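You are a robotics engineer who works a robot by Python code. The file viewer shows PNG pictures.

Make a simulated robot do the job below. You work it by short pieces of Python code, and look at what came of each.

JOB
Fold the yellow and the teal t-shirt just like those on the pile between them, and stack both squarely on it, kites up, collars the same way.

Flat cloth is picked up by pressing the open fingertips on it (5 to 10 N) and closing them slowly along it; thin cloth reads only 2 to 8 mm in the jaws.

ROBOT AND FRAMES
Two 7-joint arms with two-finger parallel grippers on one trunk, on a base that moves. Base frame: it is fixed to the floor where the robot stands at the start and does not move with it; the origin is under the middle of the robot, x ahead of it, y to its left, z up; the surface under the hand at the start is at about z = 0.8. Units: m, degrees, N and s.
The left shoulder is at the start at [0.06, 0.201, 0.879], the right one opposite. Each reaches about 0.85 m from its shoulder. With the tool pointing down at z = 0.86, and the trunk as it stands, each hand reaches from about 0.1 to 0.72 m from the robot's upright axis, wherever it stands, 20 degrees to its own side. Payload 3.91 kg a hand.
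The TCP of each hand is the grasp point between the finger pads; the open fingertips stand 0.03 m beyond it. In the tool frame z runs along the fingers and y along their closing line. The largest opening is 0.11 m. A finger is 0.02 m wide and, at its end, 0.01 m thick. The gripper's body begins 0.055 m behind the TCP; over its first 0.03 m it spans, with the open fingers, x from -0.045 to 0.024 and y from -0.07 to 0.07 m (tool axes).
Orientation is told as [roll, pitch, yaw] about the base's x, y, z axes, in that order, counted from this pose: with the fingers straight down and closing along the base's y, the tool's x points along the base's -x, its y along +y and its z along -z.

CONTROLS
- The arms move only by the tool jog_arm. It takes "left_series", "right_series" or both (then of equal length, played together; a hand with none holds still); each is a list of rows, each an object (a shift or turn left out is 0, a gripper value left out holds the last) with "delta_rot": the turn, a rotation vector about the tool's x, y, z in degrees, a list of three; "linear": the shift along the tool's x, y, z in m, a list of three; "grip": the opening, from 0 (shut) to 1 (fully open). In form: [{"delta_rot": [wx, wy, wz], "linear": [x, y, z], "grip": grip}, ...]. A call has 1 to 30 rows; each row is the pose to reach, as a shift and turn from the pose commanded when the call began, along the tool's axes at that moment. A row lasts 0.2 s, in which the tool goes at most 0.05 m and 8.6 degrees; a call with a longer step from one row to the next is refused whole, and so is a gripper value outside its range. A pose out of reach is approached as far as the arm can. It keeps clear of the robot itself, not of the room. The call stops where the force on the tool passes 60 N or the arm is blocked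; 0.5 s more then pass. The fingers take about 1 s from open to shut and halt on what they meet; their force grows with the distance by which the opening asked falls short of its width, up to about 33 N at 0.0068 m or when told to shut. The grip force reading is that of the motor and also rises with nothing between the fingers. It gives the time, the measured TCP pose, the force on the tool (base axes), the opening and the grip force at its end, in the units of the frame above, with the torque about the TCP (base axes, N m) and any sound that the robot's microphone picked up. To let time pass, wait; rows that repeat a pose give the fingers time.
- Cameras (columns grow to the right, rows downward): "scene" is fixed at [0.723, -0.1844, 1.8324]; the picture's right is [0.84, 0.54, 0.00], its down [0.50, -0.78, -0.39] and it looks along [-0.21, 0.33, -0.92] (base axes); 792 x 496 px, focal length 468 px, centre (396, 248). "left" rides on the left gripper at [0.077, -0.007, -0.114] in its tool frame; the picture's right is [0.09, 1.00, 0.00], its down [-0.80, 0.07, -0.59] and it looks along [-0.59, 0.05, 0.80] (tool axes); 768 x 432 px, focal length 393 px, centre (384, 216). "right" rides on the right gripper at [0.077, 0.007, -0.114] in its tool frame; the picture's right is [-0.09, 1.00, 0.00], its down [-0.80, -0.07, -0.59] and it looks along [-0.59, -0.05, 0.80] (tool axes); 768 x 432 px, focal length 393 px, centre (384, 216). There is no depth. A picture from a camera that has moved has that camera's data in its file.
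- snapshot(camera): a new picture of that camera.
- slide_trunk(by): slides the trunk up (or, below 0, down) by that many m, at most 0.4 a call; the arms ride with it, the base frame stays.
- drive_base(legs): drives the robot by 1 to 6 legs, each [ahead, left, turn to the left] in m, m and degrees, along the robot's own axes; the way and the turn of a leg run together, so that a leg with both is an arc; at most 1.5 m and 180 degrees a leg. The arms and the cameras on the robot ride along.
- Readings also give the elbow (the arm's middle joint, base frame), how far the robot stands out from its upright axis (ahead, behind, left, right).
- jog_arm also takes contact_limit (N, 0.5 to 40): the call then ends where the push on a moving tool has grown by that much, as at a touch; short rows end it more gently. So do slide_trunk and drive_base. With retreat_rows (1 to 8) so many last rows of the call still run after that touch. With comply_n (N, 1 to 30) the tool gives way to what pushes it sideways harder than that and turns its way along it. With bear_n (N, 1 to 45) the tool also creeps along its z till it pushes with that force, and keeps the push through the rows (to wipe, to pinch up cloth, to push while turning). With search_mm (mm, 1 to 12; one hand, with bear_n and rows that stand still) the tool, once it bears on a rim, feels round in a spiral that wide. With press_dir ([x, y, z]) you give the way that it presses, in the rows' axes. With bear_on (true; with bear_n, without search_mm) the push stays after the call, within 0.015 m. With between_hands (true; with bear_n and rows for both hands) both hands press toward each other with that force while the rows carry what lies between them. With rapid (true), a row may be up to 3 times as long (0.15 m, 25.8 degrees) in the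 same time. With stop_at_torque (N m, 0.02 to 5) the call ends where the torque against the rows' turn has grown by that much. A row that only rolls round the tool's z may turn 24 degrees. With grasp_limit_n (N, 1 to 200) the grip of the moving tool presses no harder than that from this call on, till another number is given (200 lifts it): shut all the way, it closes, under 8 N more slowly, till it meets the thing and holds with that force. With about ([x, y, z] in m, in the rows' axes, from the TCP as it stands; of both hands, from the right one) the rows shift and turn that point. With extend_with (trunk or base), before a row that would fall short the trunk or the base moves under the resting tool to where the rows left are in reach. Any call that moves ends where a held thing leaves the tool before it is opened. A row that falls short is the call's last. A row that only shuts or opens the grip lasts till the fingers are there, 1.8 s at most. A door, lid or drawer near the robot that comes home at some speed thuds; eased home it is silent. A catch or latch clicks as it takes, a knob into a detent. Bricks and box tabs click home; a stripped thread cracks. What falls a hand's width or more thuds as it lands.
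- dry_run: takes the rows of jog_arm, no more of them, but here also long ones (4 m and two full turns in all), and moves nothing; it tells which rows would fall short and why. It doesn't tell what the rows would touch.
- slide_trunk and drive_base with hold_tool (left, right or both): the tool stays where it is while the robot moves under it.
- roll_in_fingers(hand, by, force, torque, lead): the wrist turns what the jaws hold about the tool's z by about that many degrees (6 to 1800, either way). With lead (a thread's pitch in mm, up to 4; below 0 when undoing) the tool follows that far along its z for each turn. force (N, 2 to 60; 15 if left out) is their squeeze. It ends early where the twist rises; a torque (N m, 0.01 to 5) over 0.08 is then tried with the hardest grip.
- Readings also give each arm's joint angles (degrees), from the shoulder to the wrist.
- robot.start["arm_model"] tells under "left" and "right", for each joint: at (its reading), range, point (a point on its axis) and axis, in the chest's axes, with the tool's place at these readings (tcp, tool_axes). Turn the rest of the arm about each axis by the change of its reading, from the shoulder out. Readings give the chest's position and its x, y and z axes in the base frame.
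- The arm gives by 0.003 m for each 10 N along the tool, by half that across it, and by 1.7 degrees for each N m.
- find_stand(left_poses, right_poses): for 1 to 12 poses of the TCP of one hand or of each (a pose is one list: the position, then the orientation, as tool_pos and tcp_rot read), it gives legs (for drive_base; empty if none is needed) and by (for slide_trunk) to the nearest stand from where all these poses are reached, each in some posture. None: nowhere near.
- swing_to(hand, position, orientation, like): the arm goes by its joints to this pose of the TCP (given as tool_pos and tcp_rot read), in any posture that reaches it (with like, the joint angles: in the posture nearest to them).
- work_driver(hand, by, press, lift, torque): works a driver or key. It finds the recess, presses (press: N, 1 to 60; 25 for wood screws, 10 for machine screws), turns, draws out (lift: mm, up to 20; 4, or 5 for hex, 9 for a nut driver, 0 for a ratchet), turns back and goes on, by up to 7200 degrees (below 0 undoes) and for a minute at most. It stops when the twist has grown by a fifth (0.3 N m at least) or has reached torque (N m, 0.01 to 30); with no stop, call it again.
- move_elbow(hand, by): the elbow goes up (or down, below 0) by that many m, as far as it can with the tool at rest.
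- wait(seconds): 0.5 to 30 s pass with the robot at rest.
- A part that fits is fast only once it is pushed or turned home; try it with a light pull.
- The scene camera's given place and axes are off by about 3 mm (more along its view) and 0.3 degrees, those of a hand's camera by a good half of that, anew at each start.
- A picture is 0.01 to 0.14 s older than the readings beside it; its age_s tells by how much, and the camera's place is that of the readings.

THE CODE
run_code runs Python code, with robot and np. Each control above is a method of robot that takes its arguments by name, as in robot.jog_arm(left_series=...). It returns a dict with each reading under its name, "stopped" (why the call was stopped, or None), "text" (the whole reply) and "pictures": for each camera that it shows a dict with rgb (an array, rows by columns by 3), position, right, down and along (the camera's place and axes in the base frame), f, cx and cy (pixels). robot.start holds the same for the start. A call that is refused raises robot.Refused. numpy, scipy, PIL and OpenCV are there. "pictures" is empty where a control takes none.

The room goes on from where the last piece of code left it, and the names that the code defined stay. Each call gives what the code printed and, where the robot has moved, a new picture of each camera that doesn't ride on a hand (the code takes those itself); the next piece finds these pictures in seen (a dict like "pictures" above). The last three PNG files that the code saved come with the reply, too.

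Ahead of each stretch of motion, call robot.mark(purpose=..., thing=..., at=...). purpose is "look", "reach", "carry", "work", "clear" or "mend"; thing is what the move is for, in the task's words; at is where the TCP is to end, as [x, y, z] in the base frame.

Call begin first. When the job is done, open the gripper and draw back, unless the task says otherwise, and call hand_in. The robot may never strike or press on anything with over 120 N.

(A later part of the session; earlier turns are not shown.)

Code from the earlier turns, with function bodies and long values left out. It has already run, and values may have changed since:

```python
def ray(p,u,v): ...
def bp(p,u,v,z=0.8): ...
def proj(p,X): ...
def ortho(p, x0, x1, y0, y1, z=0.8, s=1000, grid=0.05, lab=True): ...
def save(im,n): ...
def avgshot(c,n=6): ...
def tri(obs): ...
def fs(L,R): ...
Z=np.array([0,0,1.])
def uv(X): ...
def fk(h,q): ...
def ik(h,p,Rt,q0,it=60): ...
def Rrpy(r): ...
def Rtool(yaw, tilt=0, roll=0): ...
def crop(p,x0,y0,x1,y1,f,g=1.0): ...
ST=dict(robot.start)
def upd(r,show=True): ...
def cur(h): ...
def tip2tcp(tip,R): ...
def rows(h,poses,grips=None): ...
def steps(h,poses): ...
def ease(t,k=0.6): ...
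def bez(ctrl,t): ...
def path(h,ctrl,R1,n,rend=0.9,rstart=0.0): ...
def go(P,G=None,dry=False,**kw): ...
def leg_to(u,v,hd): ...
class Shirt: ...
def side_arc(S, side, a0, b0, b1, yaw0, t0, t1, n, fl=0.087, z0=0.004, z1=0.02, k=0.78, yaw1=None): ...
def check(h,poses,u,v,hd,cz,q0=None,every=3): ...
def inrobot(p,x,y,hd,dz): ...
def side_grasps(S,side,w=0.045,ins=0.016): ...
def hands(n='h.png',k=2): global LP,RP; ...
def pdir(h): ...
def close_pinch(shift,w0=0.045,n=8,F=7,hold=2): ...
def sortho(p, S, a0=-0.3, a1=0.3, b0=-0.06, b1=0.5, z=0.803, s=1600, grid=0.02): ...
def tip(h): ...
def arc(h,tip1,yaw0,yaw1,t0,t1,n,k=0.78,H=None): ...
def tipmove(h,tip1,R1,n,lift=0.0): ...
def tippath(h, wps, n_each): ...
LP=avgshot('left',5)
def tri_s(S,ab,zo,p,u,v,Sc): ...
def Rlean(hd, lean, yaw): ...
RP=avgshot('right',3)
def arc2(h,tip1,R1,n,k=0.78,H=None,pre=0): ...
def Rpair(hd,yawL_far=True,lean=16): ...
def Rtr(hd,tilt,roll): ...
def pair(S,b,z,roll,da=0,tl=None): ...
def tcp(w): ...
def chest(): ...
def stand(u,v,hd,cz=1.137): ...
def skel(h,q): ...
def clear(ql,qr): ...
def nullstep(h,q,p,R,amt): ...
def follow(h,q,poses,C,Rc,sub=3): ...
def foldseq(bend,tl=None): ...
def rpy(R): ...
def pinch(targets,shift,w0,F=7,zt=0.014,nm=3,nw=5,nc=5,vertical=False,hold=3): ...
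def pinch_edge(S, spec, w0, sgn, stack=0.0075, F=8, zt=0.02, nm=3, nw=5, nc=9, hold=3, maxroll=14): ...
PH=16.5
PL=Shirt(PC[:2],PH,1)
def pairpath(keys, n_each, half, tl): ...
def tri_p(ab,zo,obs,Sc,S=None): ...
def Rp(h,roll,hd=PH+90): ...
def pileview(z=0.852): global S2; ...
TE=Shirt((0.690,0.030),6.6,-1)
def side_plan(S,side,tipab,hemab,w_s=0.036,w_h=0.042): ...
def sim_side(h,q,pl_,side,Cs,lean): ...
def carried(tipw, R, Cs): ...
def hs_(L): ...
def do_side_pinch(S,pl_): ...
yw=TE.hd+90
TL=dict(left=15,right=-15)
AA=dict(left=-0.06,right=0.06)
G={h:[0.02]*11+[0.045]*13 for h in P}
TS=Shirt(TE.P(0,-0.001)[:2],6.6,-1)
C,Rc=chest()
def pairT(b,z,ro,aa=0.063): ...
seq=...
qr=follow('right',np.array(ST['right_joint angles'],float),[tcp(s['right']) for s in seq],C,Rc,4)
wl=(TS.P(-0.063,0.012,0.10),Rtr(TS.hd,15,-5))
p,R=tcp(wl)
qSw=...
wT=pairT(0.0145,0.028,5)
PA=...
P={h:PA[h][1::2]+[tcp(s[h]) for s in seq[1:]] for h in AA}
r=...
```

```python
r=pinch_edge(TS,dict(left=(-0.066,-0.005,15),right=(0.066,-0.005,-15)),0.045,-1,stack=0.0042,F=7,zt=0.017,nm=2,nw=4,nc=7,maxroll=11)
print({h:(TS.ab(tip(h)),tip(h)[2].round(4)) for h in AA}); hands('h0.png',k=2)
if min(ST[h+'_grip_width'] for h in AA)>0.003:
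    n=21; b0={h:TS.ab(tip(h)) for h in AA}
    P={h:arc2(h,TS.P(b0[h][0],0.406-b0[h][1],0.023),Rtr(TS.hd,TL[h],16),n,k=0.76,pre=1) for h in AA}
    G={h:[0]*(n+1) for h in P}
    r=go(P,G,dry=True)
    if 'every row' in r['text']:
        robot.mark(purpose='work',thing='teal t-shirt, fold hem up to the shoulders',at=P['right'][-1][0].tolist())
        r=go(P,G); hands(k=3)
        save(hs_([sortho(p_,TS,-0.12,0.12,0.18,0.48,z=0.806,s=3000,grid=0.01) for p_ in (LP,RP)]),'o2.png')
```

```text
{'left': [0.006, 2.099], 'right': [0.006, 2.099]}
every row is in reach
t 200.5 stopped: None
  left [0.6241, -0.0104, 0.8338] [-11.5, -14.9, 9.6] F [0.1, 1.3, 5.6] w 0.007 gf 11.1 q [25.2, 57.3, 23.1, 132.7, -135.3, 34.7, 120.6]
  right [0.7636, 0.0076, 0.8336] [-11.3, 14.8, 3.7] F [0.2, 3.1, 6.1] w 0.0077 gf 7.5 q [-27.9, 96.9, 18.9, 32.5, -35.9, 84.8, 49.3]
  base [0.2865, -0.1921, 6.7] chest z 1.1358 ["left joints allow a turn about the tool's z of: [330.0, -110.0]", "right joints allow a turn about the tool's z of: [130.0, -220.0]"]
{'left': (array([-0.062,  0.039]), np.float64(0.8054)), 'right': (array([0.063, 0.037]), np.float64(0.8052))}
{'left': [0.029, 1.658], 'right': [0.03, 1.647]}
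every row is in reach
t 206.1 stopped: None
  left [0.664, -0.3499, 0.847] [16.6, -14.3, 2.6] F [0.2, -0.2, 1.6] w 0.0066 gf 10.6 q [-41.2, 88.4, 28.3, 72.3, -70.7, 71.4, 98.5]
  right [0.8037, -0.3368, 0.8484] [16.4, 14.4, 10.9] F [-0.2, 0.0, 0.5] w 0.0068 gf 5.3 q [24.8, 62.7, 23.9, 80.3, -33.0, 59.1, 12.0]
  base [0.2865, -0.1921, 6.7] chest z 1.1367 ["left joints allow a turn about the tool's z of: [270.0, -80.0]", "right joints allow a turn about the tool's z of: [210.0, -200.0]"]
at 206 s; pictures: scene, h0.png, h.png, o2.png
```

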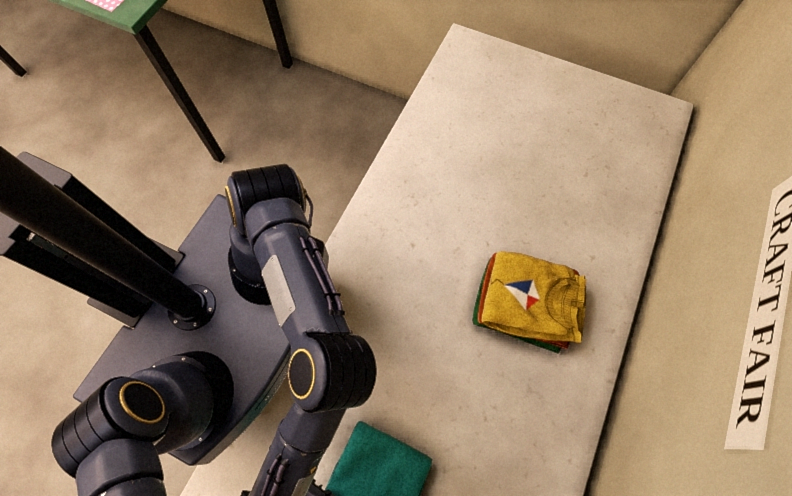

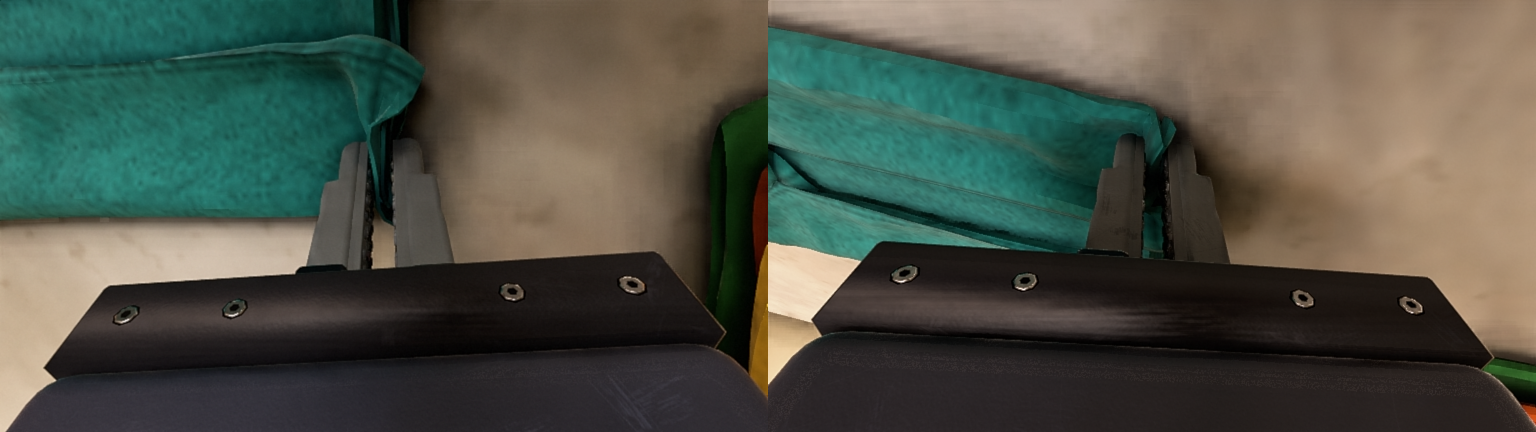

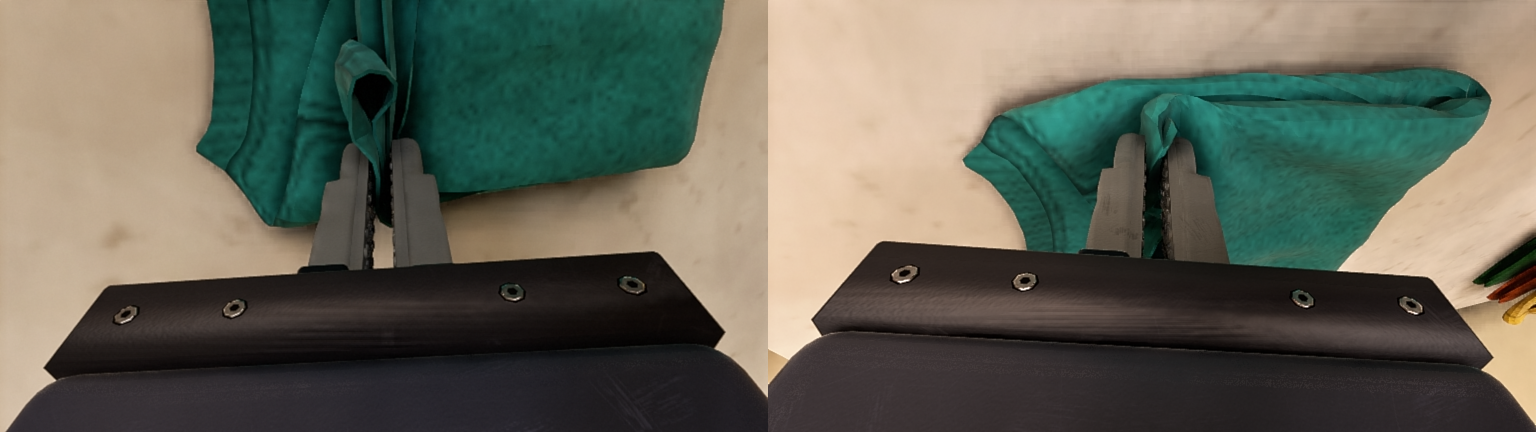

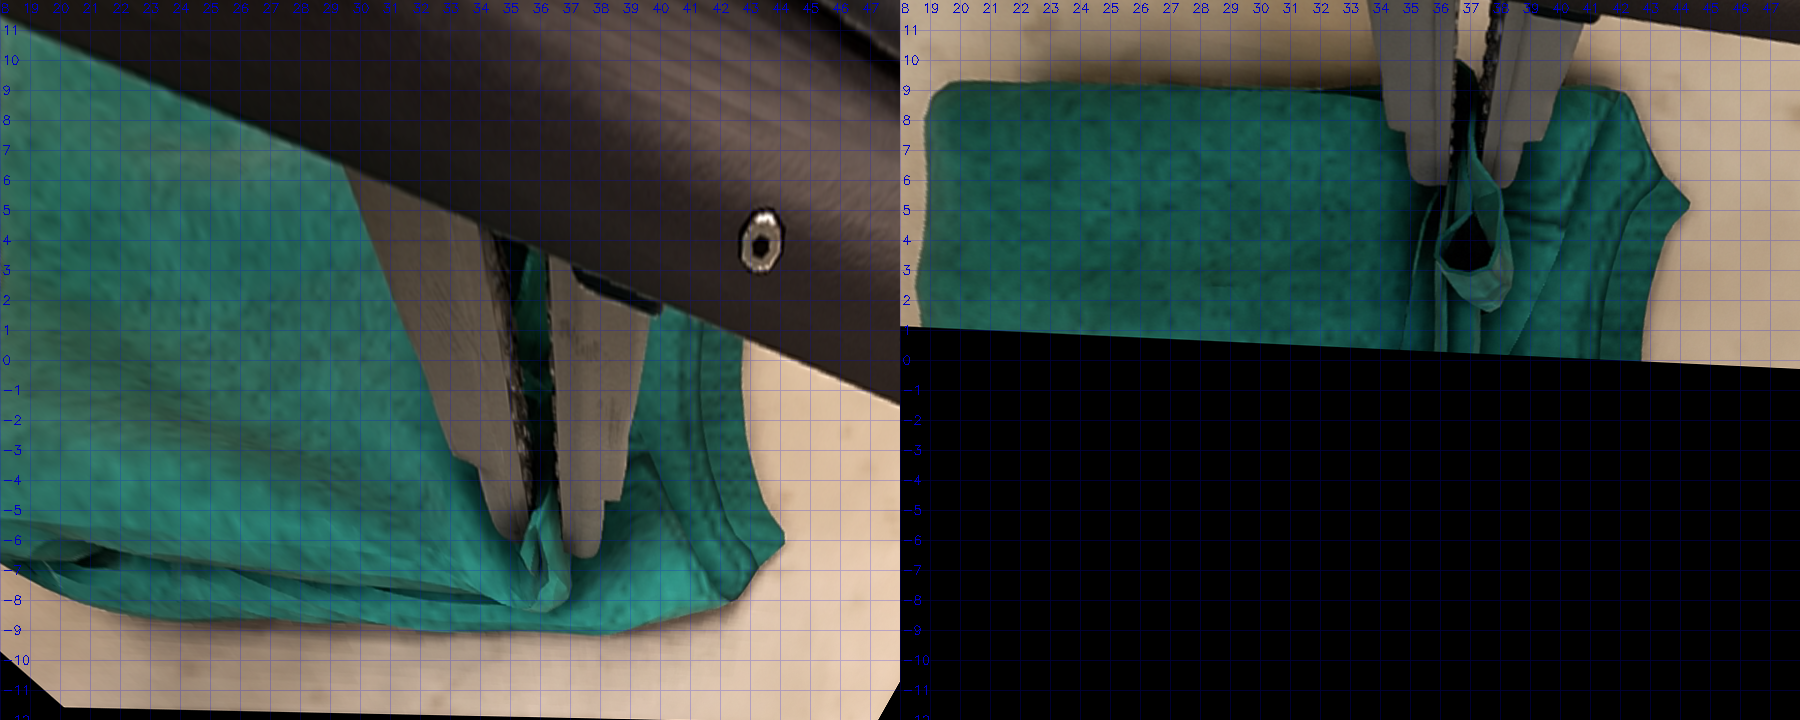

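```python
A2=dict(left=-0.062,right=0.063)
P={h:tippath(h,[(TS.P(A2[h],0.369,0.024),Rtr(TS.hd,TL[h],8)),(TS.P(A2[h],0.386,0.021),Rtr(TS.hd,TL[h],0)),(TS.P(A2[h],0.421,0.022),Rtr(TS.hd,TL[h],0)),(TS.P(A2[h],0.425,0.038),Rtr(TS.hd,TL[h],3)),(TS.P(A2[h],0.416,0.046),Rtr(TS.hd,TL[h],6))],[2,3,4,2,2]) for h in AA}
G={h:[0.022]*10+[0.06]*3 for h in P}
r=go(P,G,dry=True)
if 'every row' in r['text']:
    robot.mark(purpose='clear',thing='teal t-shirt, hem',at=P['left'][-1][0].tolist())
    r=go(P,G); hands(k=3); S2=avgshot('scene',4)
    save(hs_([sortho(p_,TS,-0.12,0.12,b0_,b1_,z=0.81,s=3000,grid=0.01) for p_,b0_,b1_ in ((S2,0.17,0.33),(LP,0.28,0.48),(RP,0.28,0.48))]),'o2.png')
```

```text
{'left': [0.011, 4.038], 'right': [0.011, 3.936]}
every row is in reach
t 209.1 stopped: None
  left [0.669, -0.3938, 0.875] [6.5, -14.8, 4.6] F [0.1, -0.3, 0.2] w 0.0597 gf 0.1 q [-41.6, 86.0, 31.7, 71.2, -71.4, 66.5, 99.4]
  right [0.8088, -0.3773, 0.8752] [6.3, 14.8, 8.3] F [0.1, 0.1, -0.5] w 0.0598 gf 0.1 q [21.7, 57.1, 19.3, 81.6, -36.6, 62.3, 15.7]
  base [0.2865, -0.1921, 6.7] chest z 1.1361 ["left joints allow a turn about the tool's z of: [270.0, -110.0]", "right joints allow a turn about the tool's z of: [200.0, -200.0]"]
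at 209 s; pictures: scene, h.png, o2.png
```

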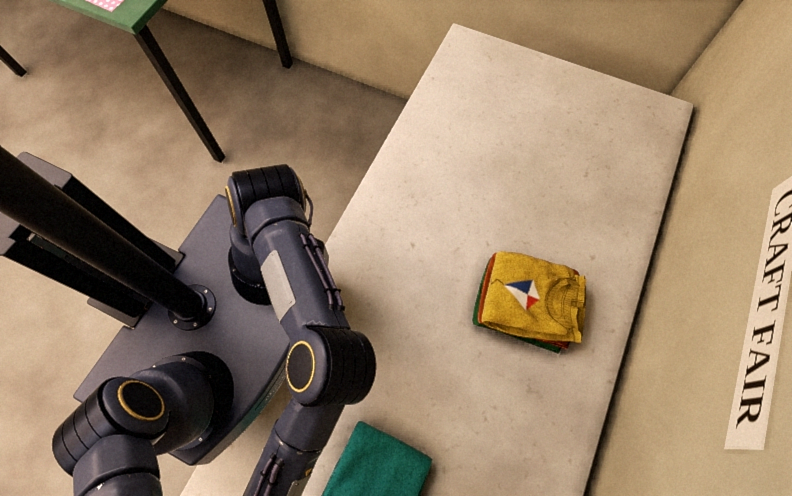

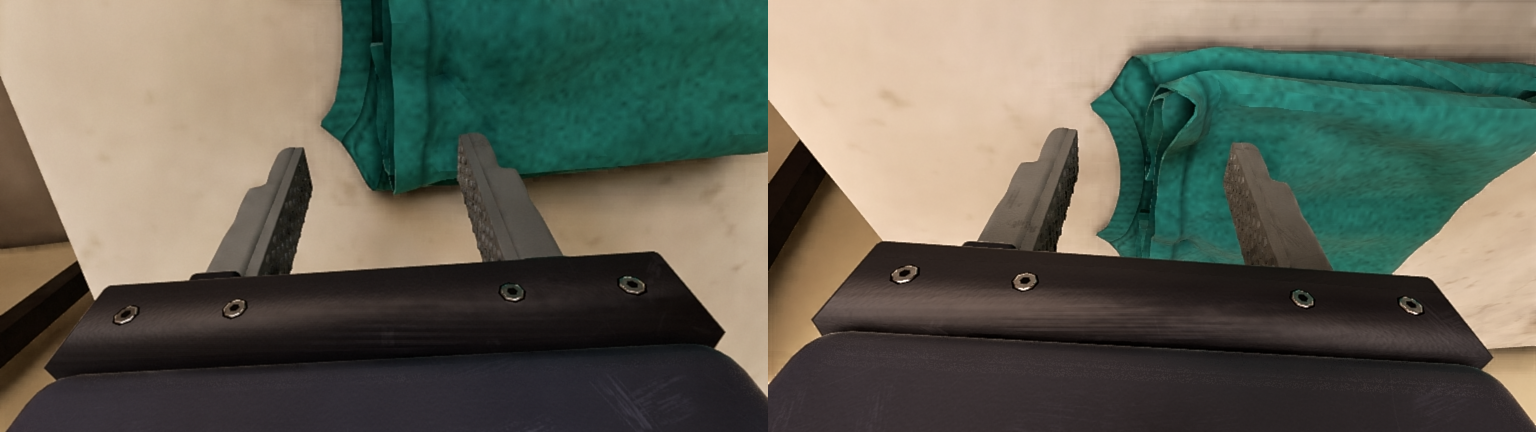

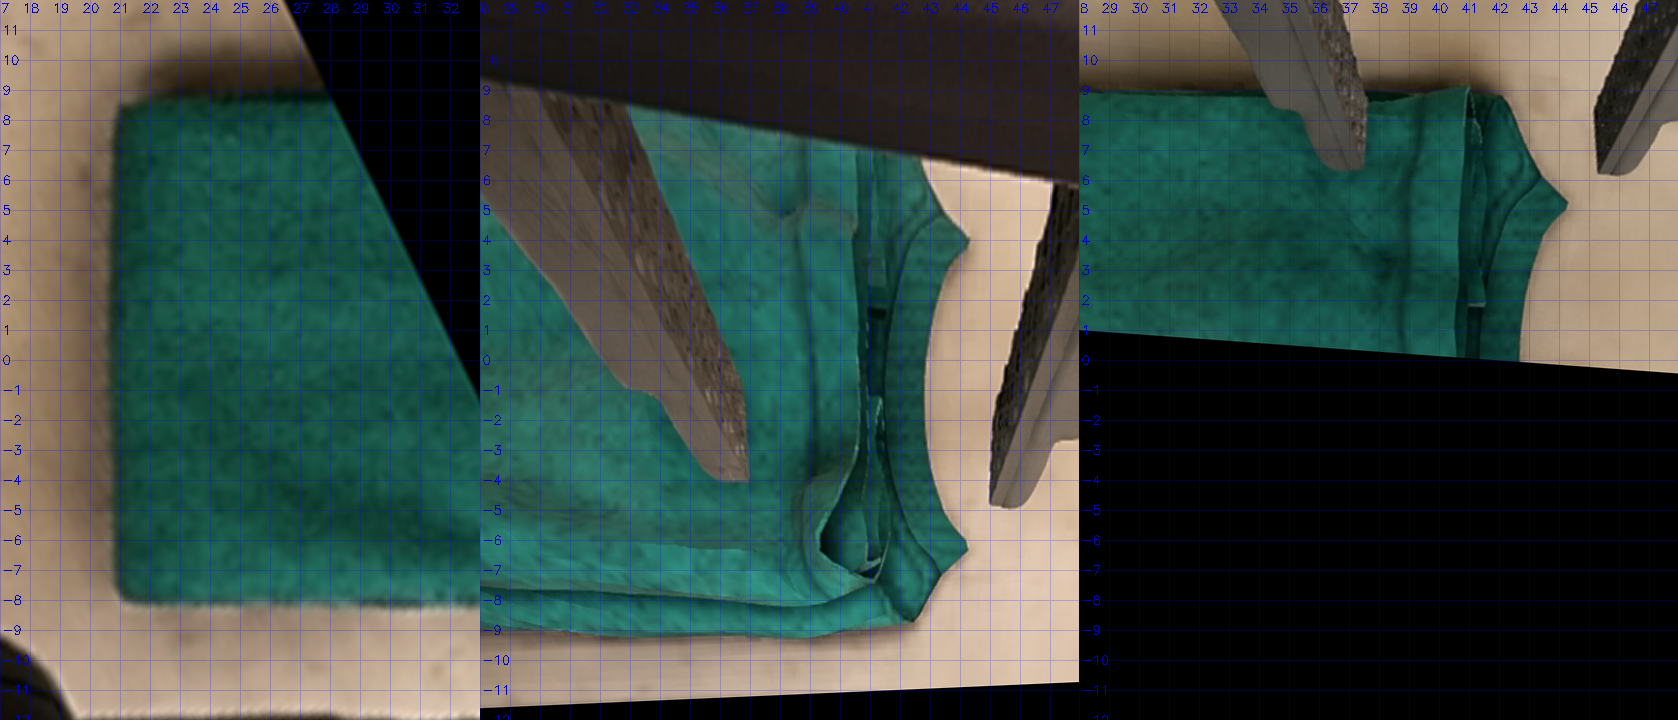

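```python
robot.mark(purpose='reach',thing='folded teal t-shirt, collar end',at=TS.P(0.06,0.39,0.035).tolist())
r=pinch_edge(TS,dict(left=(-0.063,0.448,15),right=(0.064,0.448,-15)),0.062,+1,stack=0.009,F=8,zt=0.022,nm=3,nw=5,nc=10,maxroll=19)
print({h:(TS.ab(tip(h)),tip(h)[2].round(4)) for h in AA})
hands(k=3); S2=avgshot('scene',3); print('fold edge view'); 
save(hs_([crop(RP,270,0,490,240,3,.6),crop(LP,270,30,490,270,3,.6),sortho(S2,TS,-0.12,0.12,0.17,0.33,z=0.81,s=3000,grid=0.01)]),'z1.png')
```

```text
{'left': [0.01, 3.101], 'right': [0.01, 3.101]}
every row is in reach
t 213.5 stopped: None
  left [0.6699, -0.3721, 0.8361] [19.7, -14.1, 1.7] F [0.7, -2.3, 7.2] w 0.0088 gf 13.2 q [-45.1, 93.5, 27.5, 61.8, -68.0, 75.3, 93.4]
  right [0.8031, -0.3566, 0.8352] [19.7, 14.5, 11.5] F [-0.3, -2.0, 7.2] w 0.0087 gf 14.5 q [28.5, 64.0, 24.0, 78.6, -30.9, 59.3, 6.3]
  base [0.2865, -0.1921, 6.7] chest z 1.1362 ["left joints allow a turn about the tool's z of: [260.0, -80.0]", "right joints allow a turn about the tool's z of: [210.0, -200.0]"]
{'left': (array([-0.058,  0.389]), np.float64(0.8087)), 'right': (array([0.06 , 0.389]), np.float64(0.8079))}
fold edge view
at 214 s; pictures: scene, h.png, z1.png
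```

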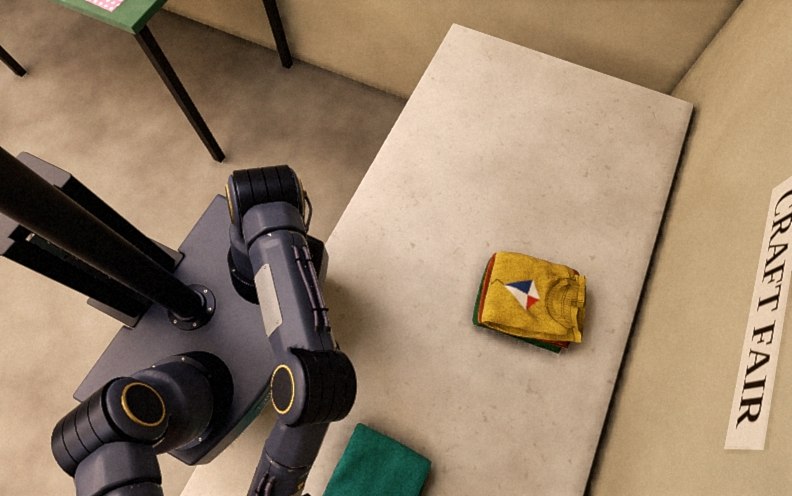

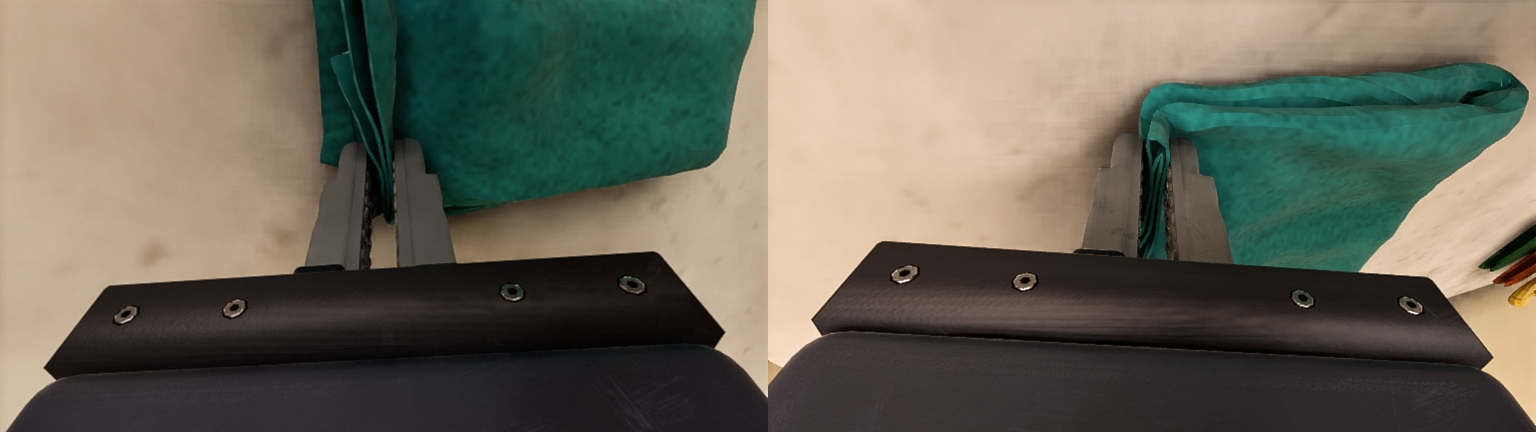

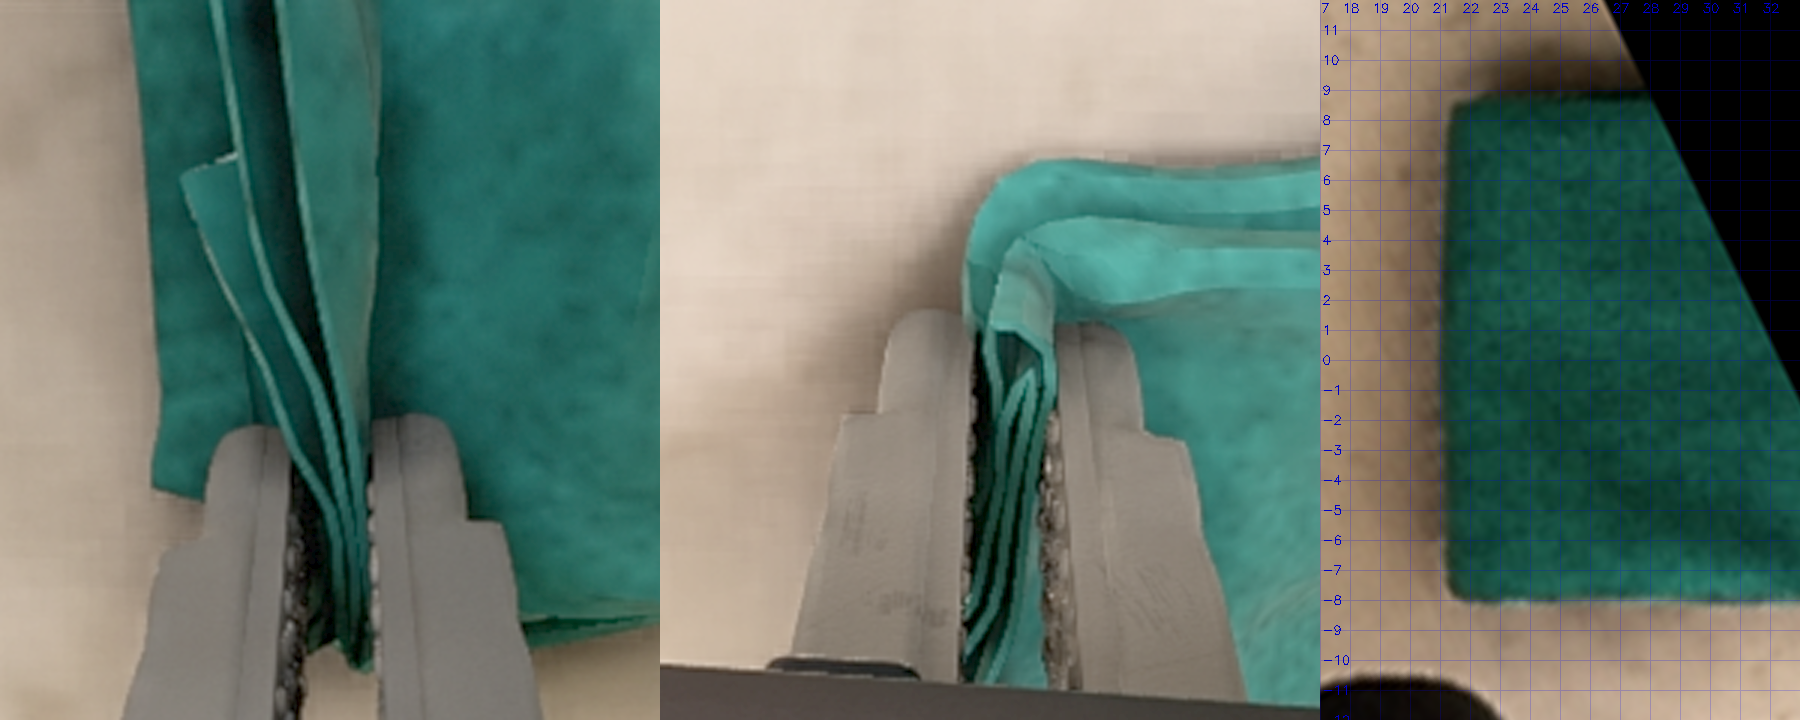

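```python
c0=(tip('left')+tip('right'))/2; hs=np.linalg.norm(tip('left')-tip('right'))/2; HALF=dict(left=-hs,right=hs); print(c0,hs)
C,Rc=chest(); cE=C*[1,1,0]+Rc@[0.44,0,0]+1.085*Z
keys=[(c0,TS.hd,19),(TS.P(0.001,0.375,0.06),TS.hd,8),(TS.P(0.001,0.32,0.14),TS.hd,2),(TS.P(0.001,0.25,0.215),TS.hd-8,0),(TS.P(0.008,0.2,0.265),TS.hd-45,0),(cE,PH-90-5,0)]
P=pairpath(keys,[4,4,5,7,8],HALF,TL)
P={h:[cur(h)]+P[h] for h in P}; G={h:[0]*len(P[h]) for h in P}
r=go(P,G,dry=True)
if 'every row' in r['text']:
    robot.mark(purpose='carry',thing='folded teal t-shirt',at=PL.P(0.055,-0.06,0.11).tolist())
    r=go(P,G); hands(k=2); S2=avgshot('scene',3); save(crop(S2,300,276,560,496,4,.7),'o.png')
```

```text
[ 0.73531584 -0.35494376  0.80828117] 0.05923638962523104
{'left': [0.027, 6.238], 'right': [0.027, 6.238]}
every row is in reach
t 220.5 stopped: None
  left [0.708, -0.0728, 1.1109] [0.1, -15.2, -78.5] F [-0.2, -0.5, -0.1] w 0.0077 gf 9.8 q [28.3, 43.3, 72.3, 102.1, -48.5, 72.5, -26.8]
  right [0.7342, -0.2053, 1.1109] [0.0, 14.8, -78.5] F [-0.1, 0.6, -0.6] w 0.0077 gf 11.3 q [-11.2, 25.6, 11.0, 98.0, -10.7, 60.2, 112.3]
  base [0.2865, -0.1921, 6.7] chest z 1.1368 ["left joints allow a turn about the tool's z of: [160.0, -230.0]", "right joints allow a turn about the tool's z of: [120.0, -330.0]"]
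at 221 s; pictures: scene, h.png, o.png
```

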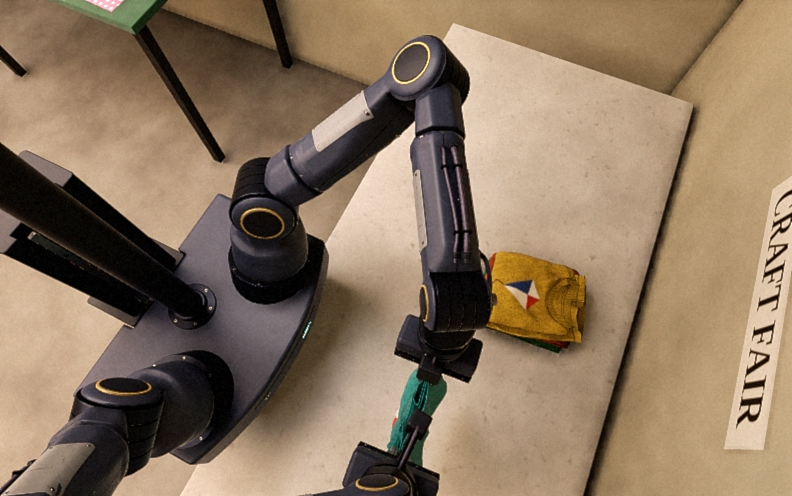

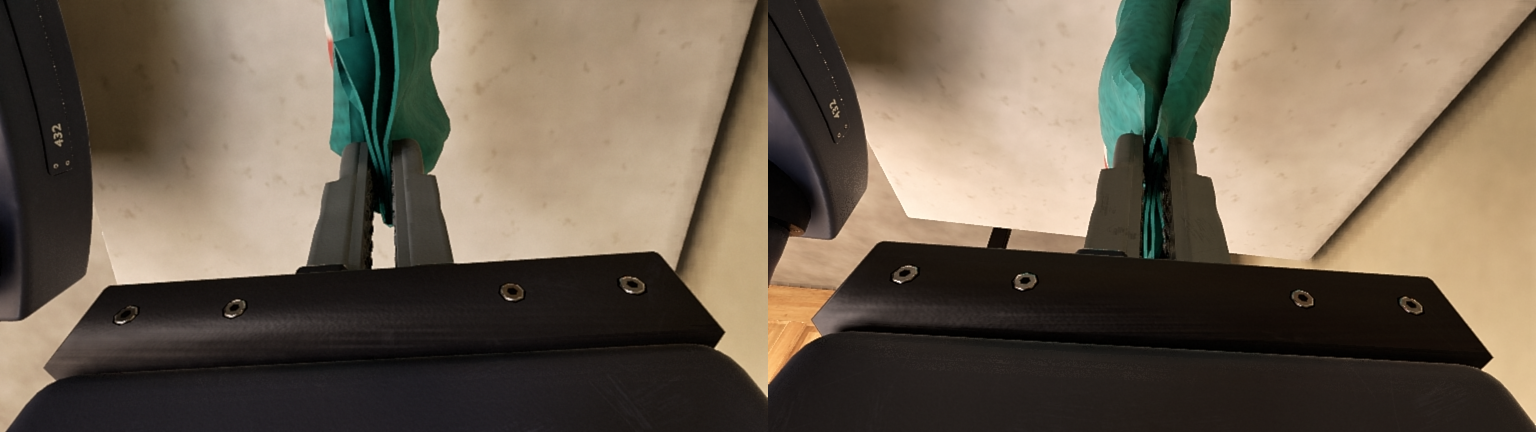

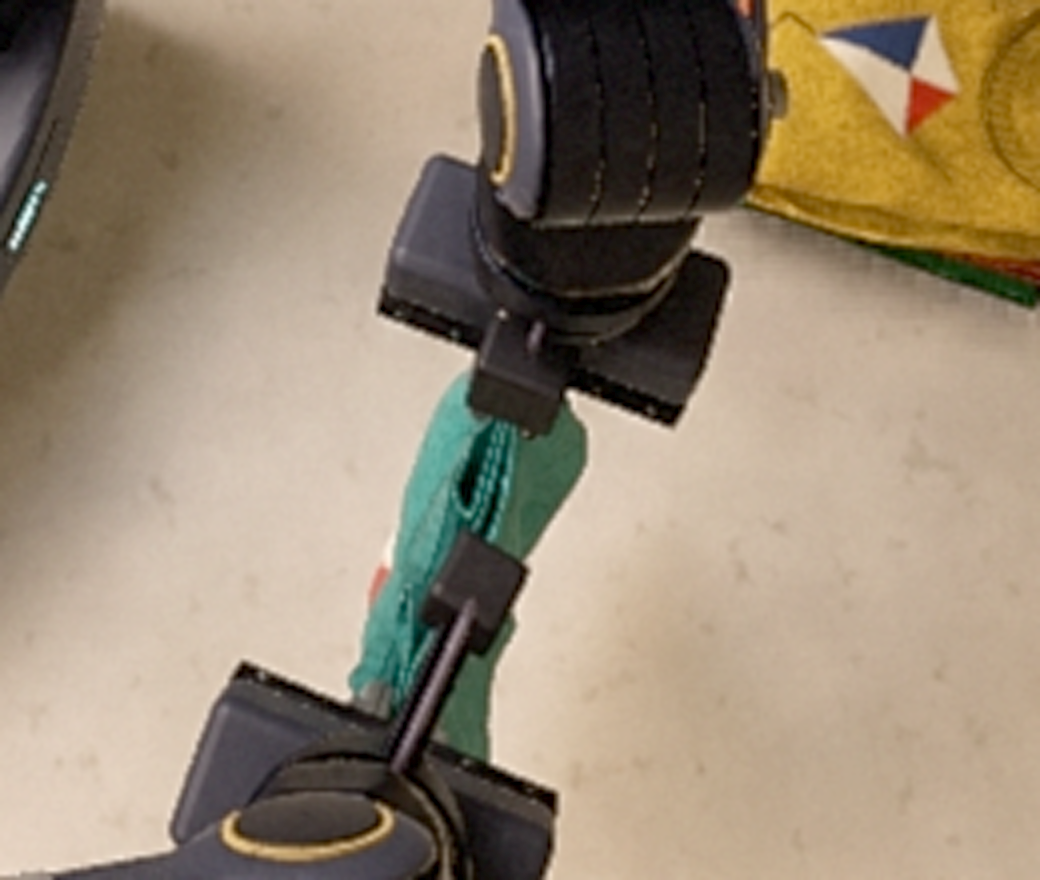

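```python
upd(robot.drive_base(legs=[leg_to(-0.05,0.11,11.7)]))
c0=(tip('left')+tip('right'))/2; d=tip('right')-tip('left'); h0=np.degrees(np.arctan2(d[1],d[0])); print(PL.ab(c0),c0[2],h0)
HY=PH-90
lay=[(c0,h0,0),(PL.P(-0.112,-0.001,0.25),HY,0),(PL.P(-0.113,-0.001,0.229),HY,-3),(PL.P(-0.055,-0.001,0.203),HY,-11),(PL.P(0.012,-0.001,0.14),HY,-19),(PL.P(0.040,-0.001,0.088),HY,-24)]
P=pairpath(lay,[4,3,5,6,5],HALF,TL)
r=go(P,dry=True)
print({h:uv(P[h][-1][0]-0.205*P[h][-1][1][:,2]) for h in P})
if 'every row' in r['text']:
    r=go(P); hands(k=3); S2=avgshot('scene',5); save(crop(S2,465,230,600,350,8,.7),'o.png')
    save(hs_([sortho(p_,PL,-0.15,0.17,-0.14,0.14,z=0.89,s=2200) for p_ in (S2,LP,RP)]),'o2.png')
```

```text
t 223.1 stopped: None
  left [0.696, 0.2614, 1.1107] [0.1, -15.2, -73.4] F [-0.1, -0.6, -0.1] w 0.0077 gf 10.1 q [28.3, 43.4, 72.3, 102.0, -48.5, 72.5, -26.9]
  right [0.7337, 0.1321, 1.1105] [0.0, 14.8, -73.3] F [0.1, 0.5, -0.5] w 0.0077 gf 11.0 q [-11.3, 25.6, 11.0, 98.0, -10.7, 60.1, 112.3]
  base [0.2903, 0.1109, 11.8] chest z 1.1368 []
[-0.096 -0.002] 1.0816224238009053 -73.82145714568829
{'left': [0.017, 1.728], 'right': [0.017, 1.728]}
every row is in reach
{'left': array([0.593, 0.303]), 'right': array([0.63 , 0.066])}
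t 228.6 stopped: None
  left [0.8366, 0.3039, 0.9143] [-24.8, -13.7, -67.3] F [0.0, -0.8, 0.2] w 0.0077 gf 9.5 q [14.2, 81.8, 53.6, 48.3, -50.5, 90.3, -54.0]
  right [0.8757, 0.1754, 0.9143] [-24.7, 13.5, -79.5] F [-0.4, 0.6, -0.1] w 0.0077 gf 11.1 q [-6.0, 79.6, 5.7, 35.8, -7.6, 89.6, 102.7]
  base [0.2903, 0.1109, 11.8] chest z 1.1369 ["left joints allow a turn about the tool's z of: [120.0, -240.0]", "right joints allow a turn about the tool's z of: [70.0, -290.0]"]
at 232 s; pictures: scene, h.png, o.png, o2.png
```

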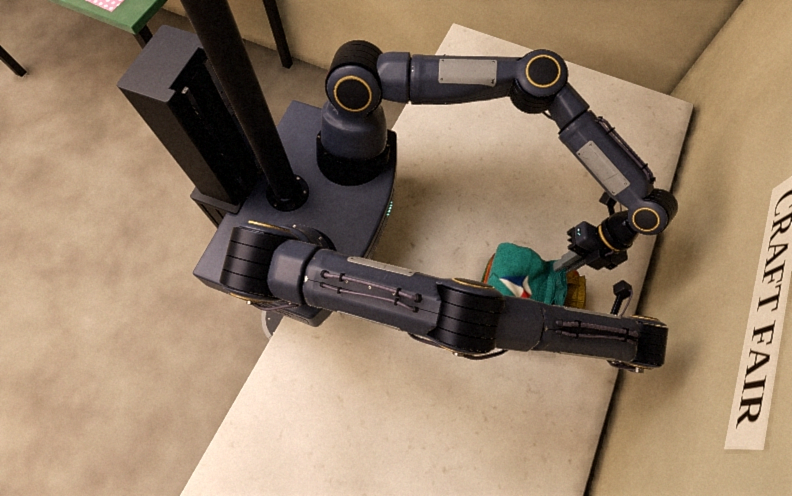

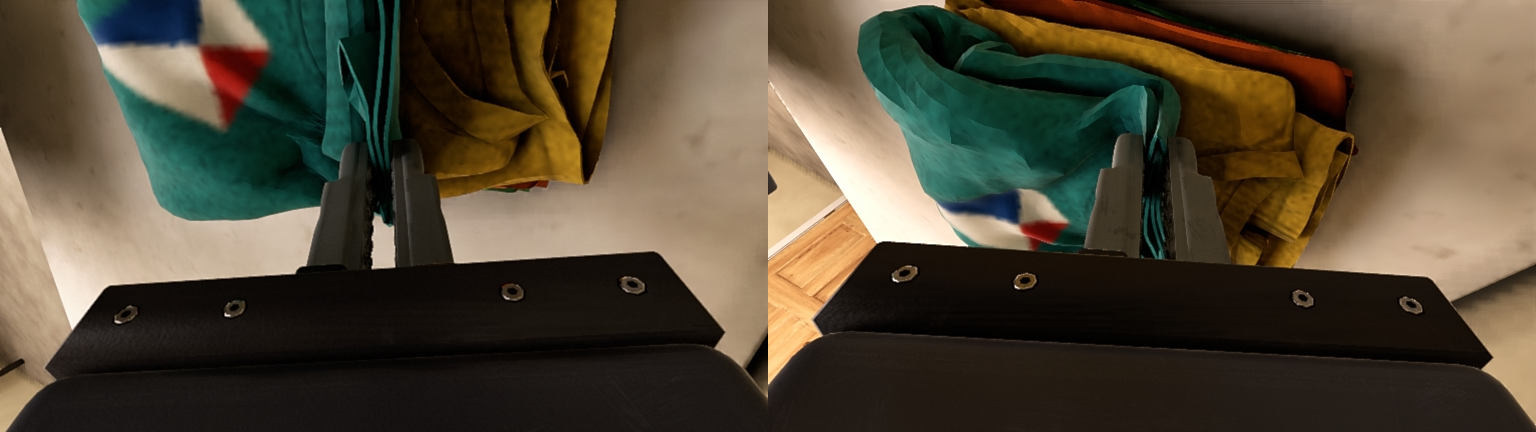

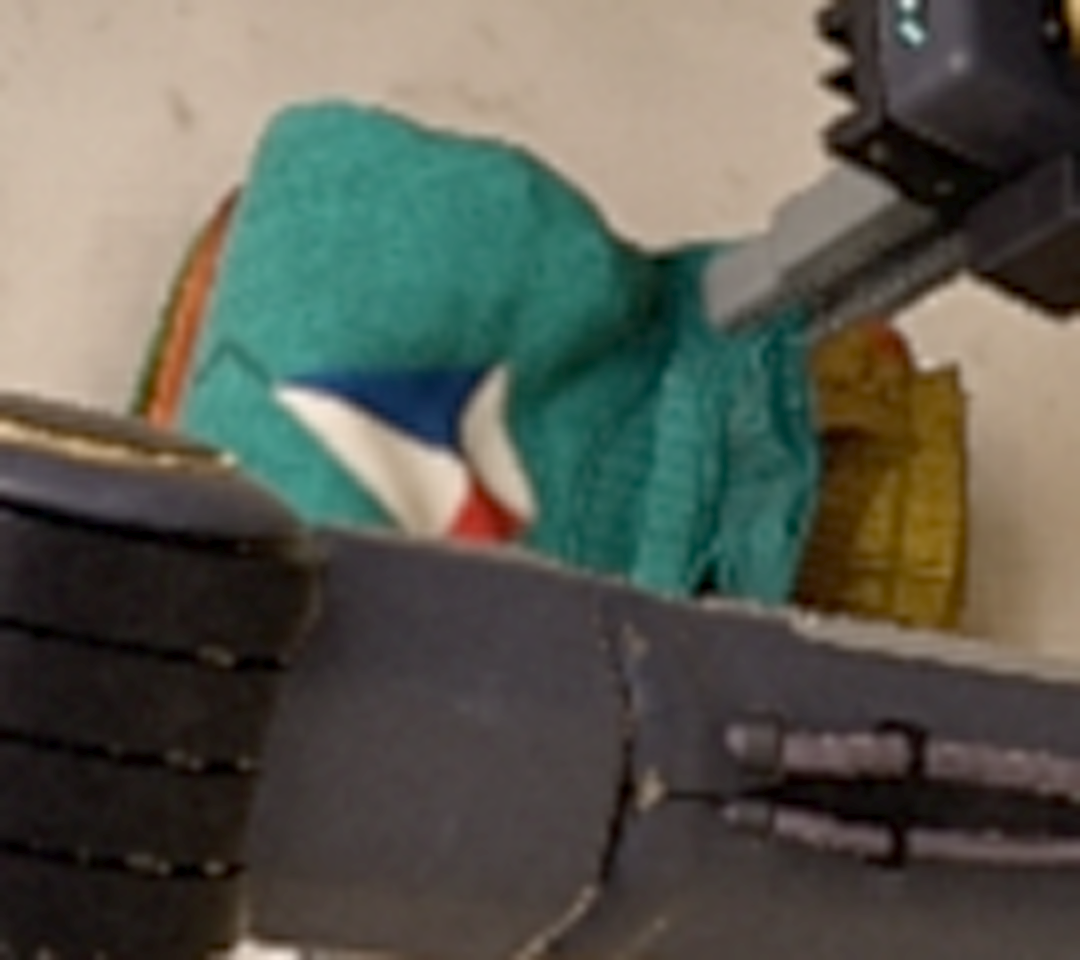

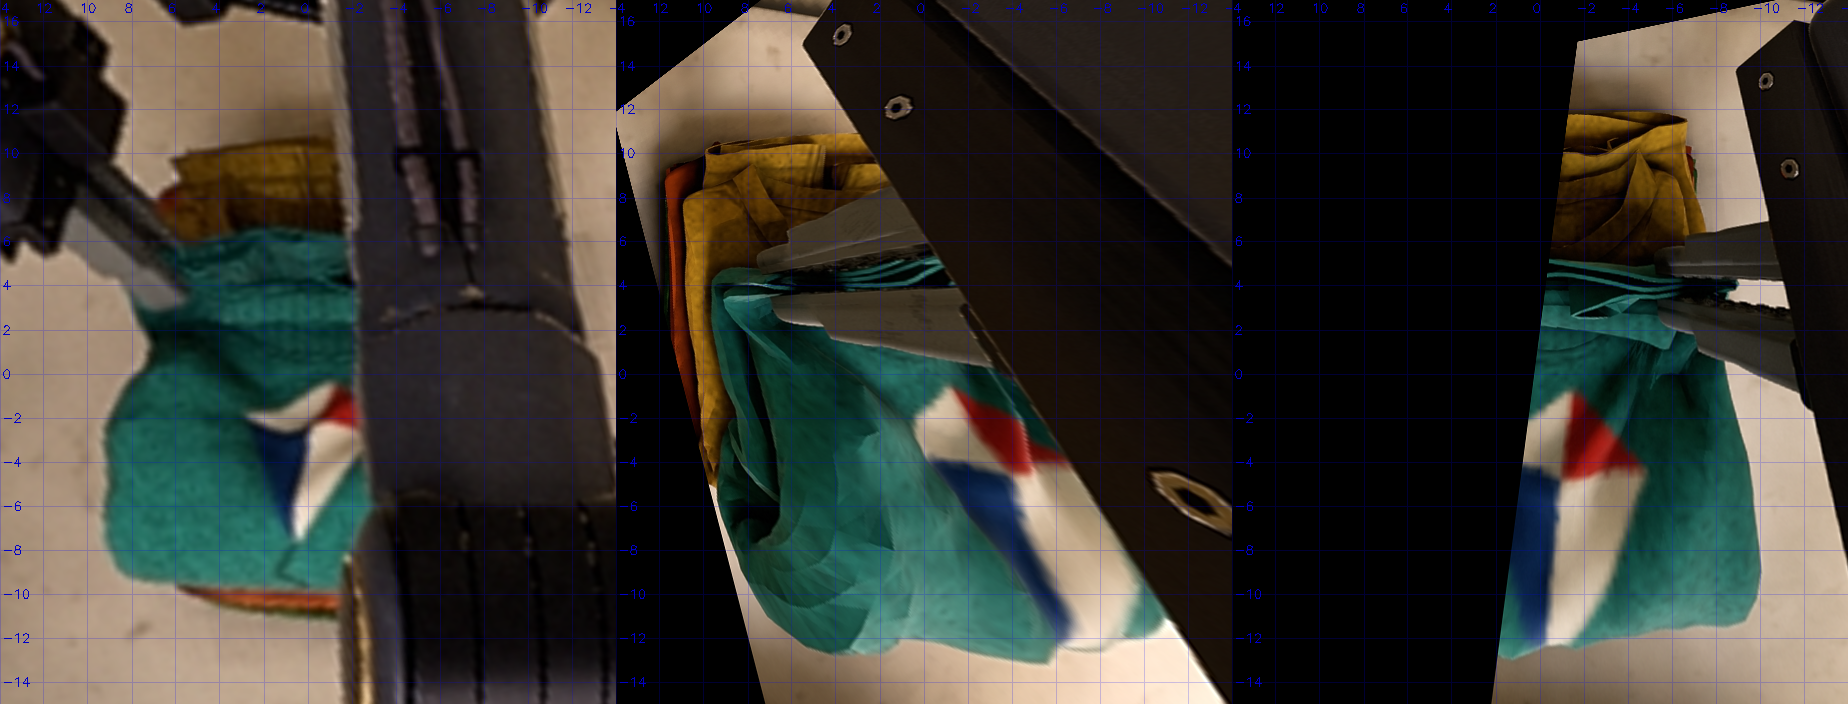

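```python
S=avgshot('scene',4)
save(crop(S,465,230,600,350,8),'a.png')
hands()
for h in ['left','right']:
    print(h, PL.ab(tip(h)), tip(h))
```

```text
left [0.04  0.058] [0.82748024 0.29309366 0.88784149]
right [ 0.041 -0.061] [0.86221441 0.17937156 0.88779782]
at 238 s; pictures: a.png, h.png
```

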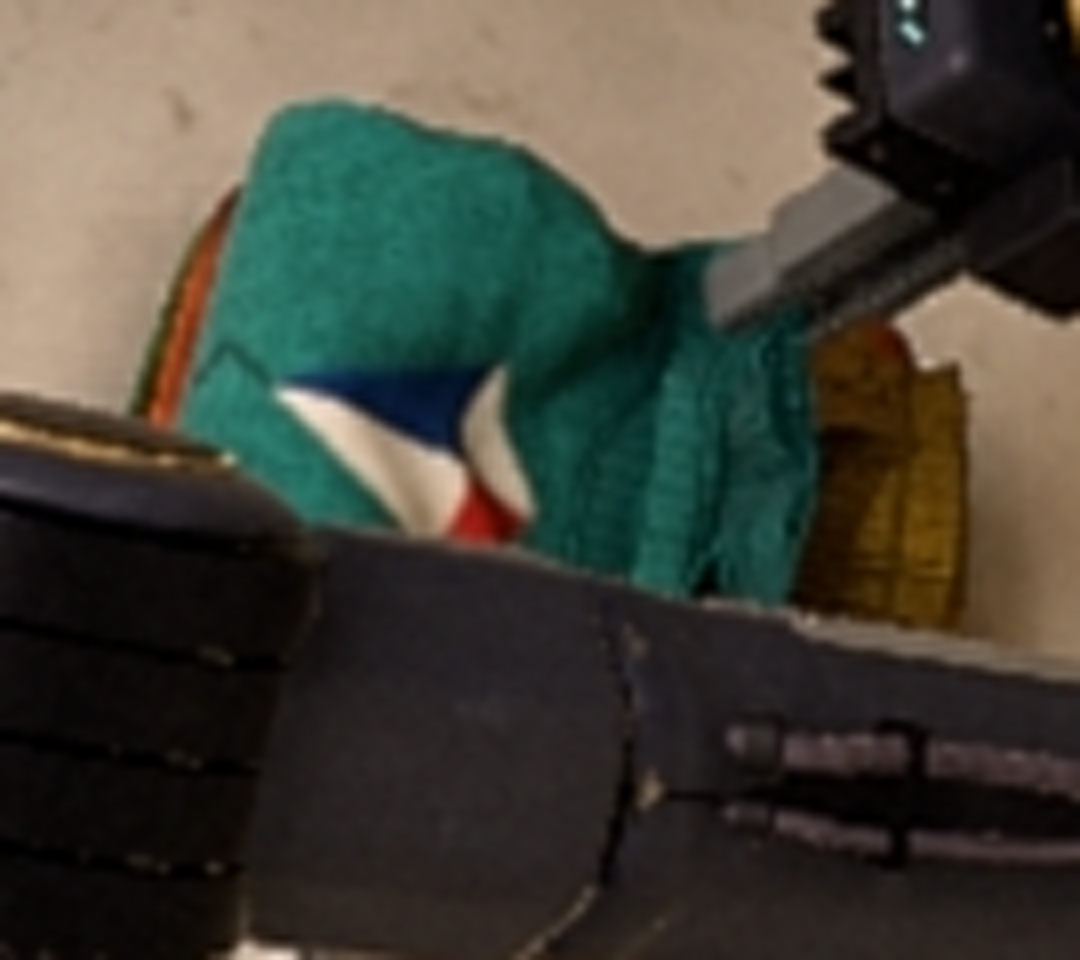

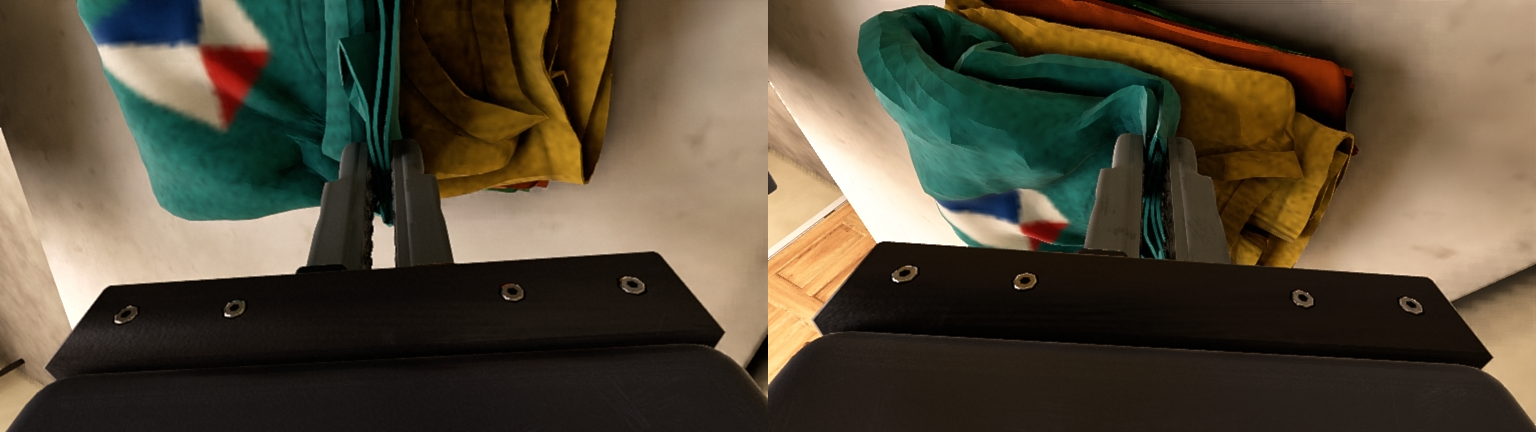

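```python
save(crop(LP,60,0,620,280,2.5,0.7),'a.png')
save(crop(RP,60,0,660,260,2.4,0.7),'b.png')
save(np.hstack([sortho(p_,PL,-0.15,0.17,-0.14,0.14,z=0.89,s=2200) for p_ in (S,LP,RP)]),'o2.png')
print(PL.ab(LP['position']),LP['position'],PL.ab(RP['position']),RP['position'])
```

```text
[0.081 0.169] [0.8358 0.4116 0.9997] [ 0.111 -0.023] [0.9191 0.2357 1.0311]
at 238 s; pictures: a.png, b.png, o2.png
```

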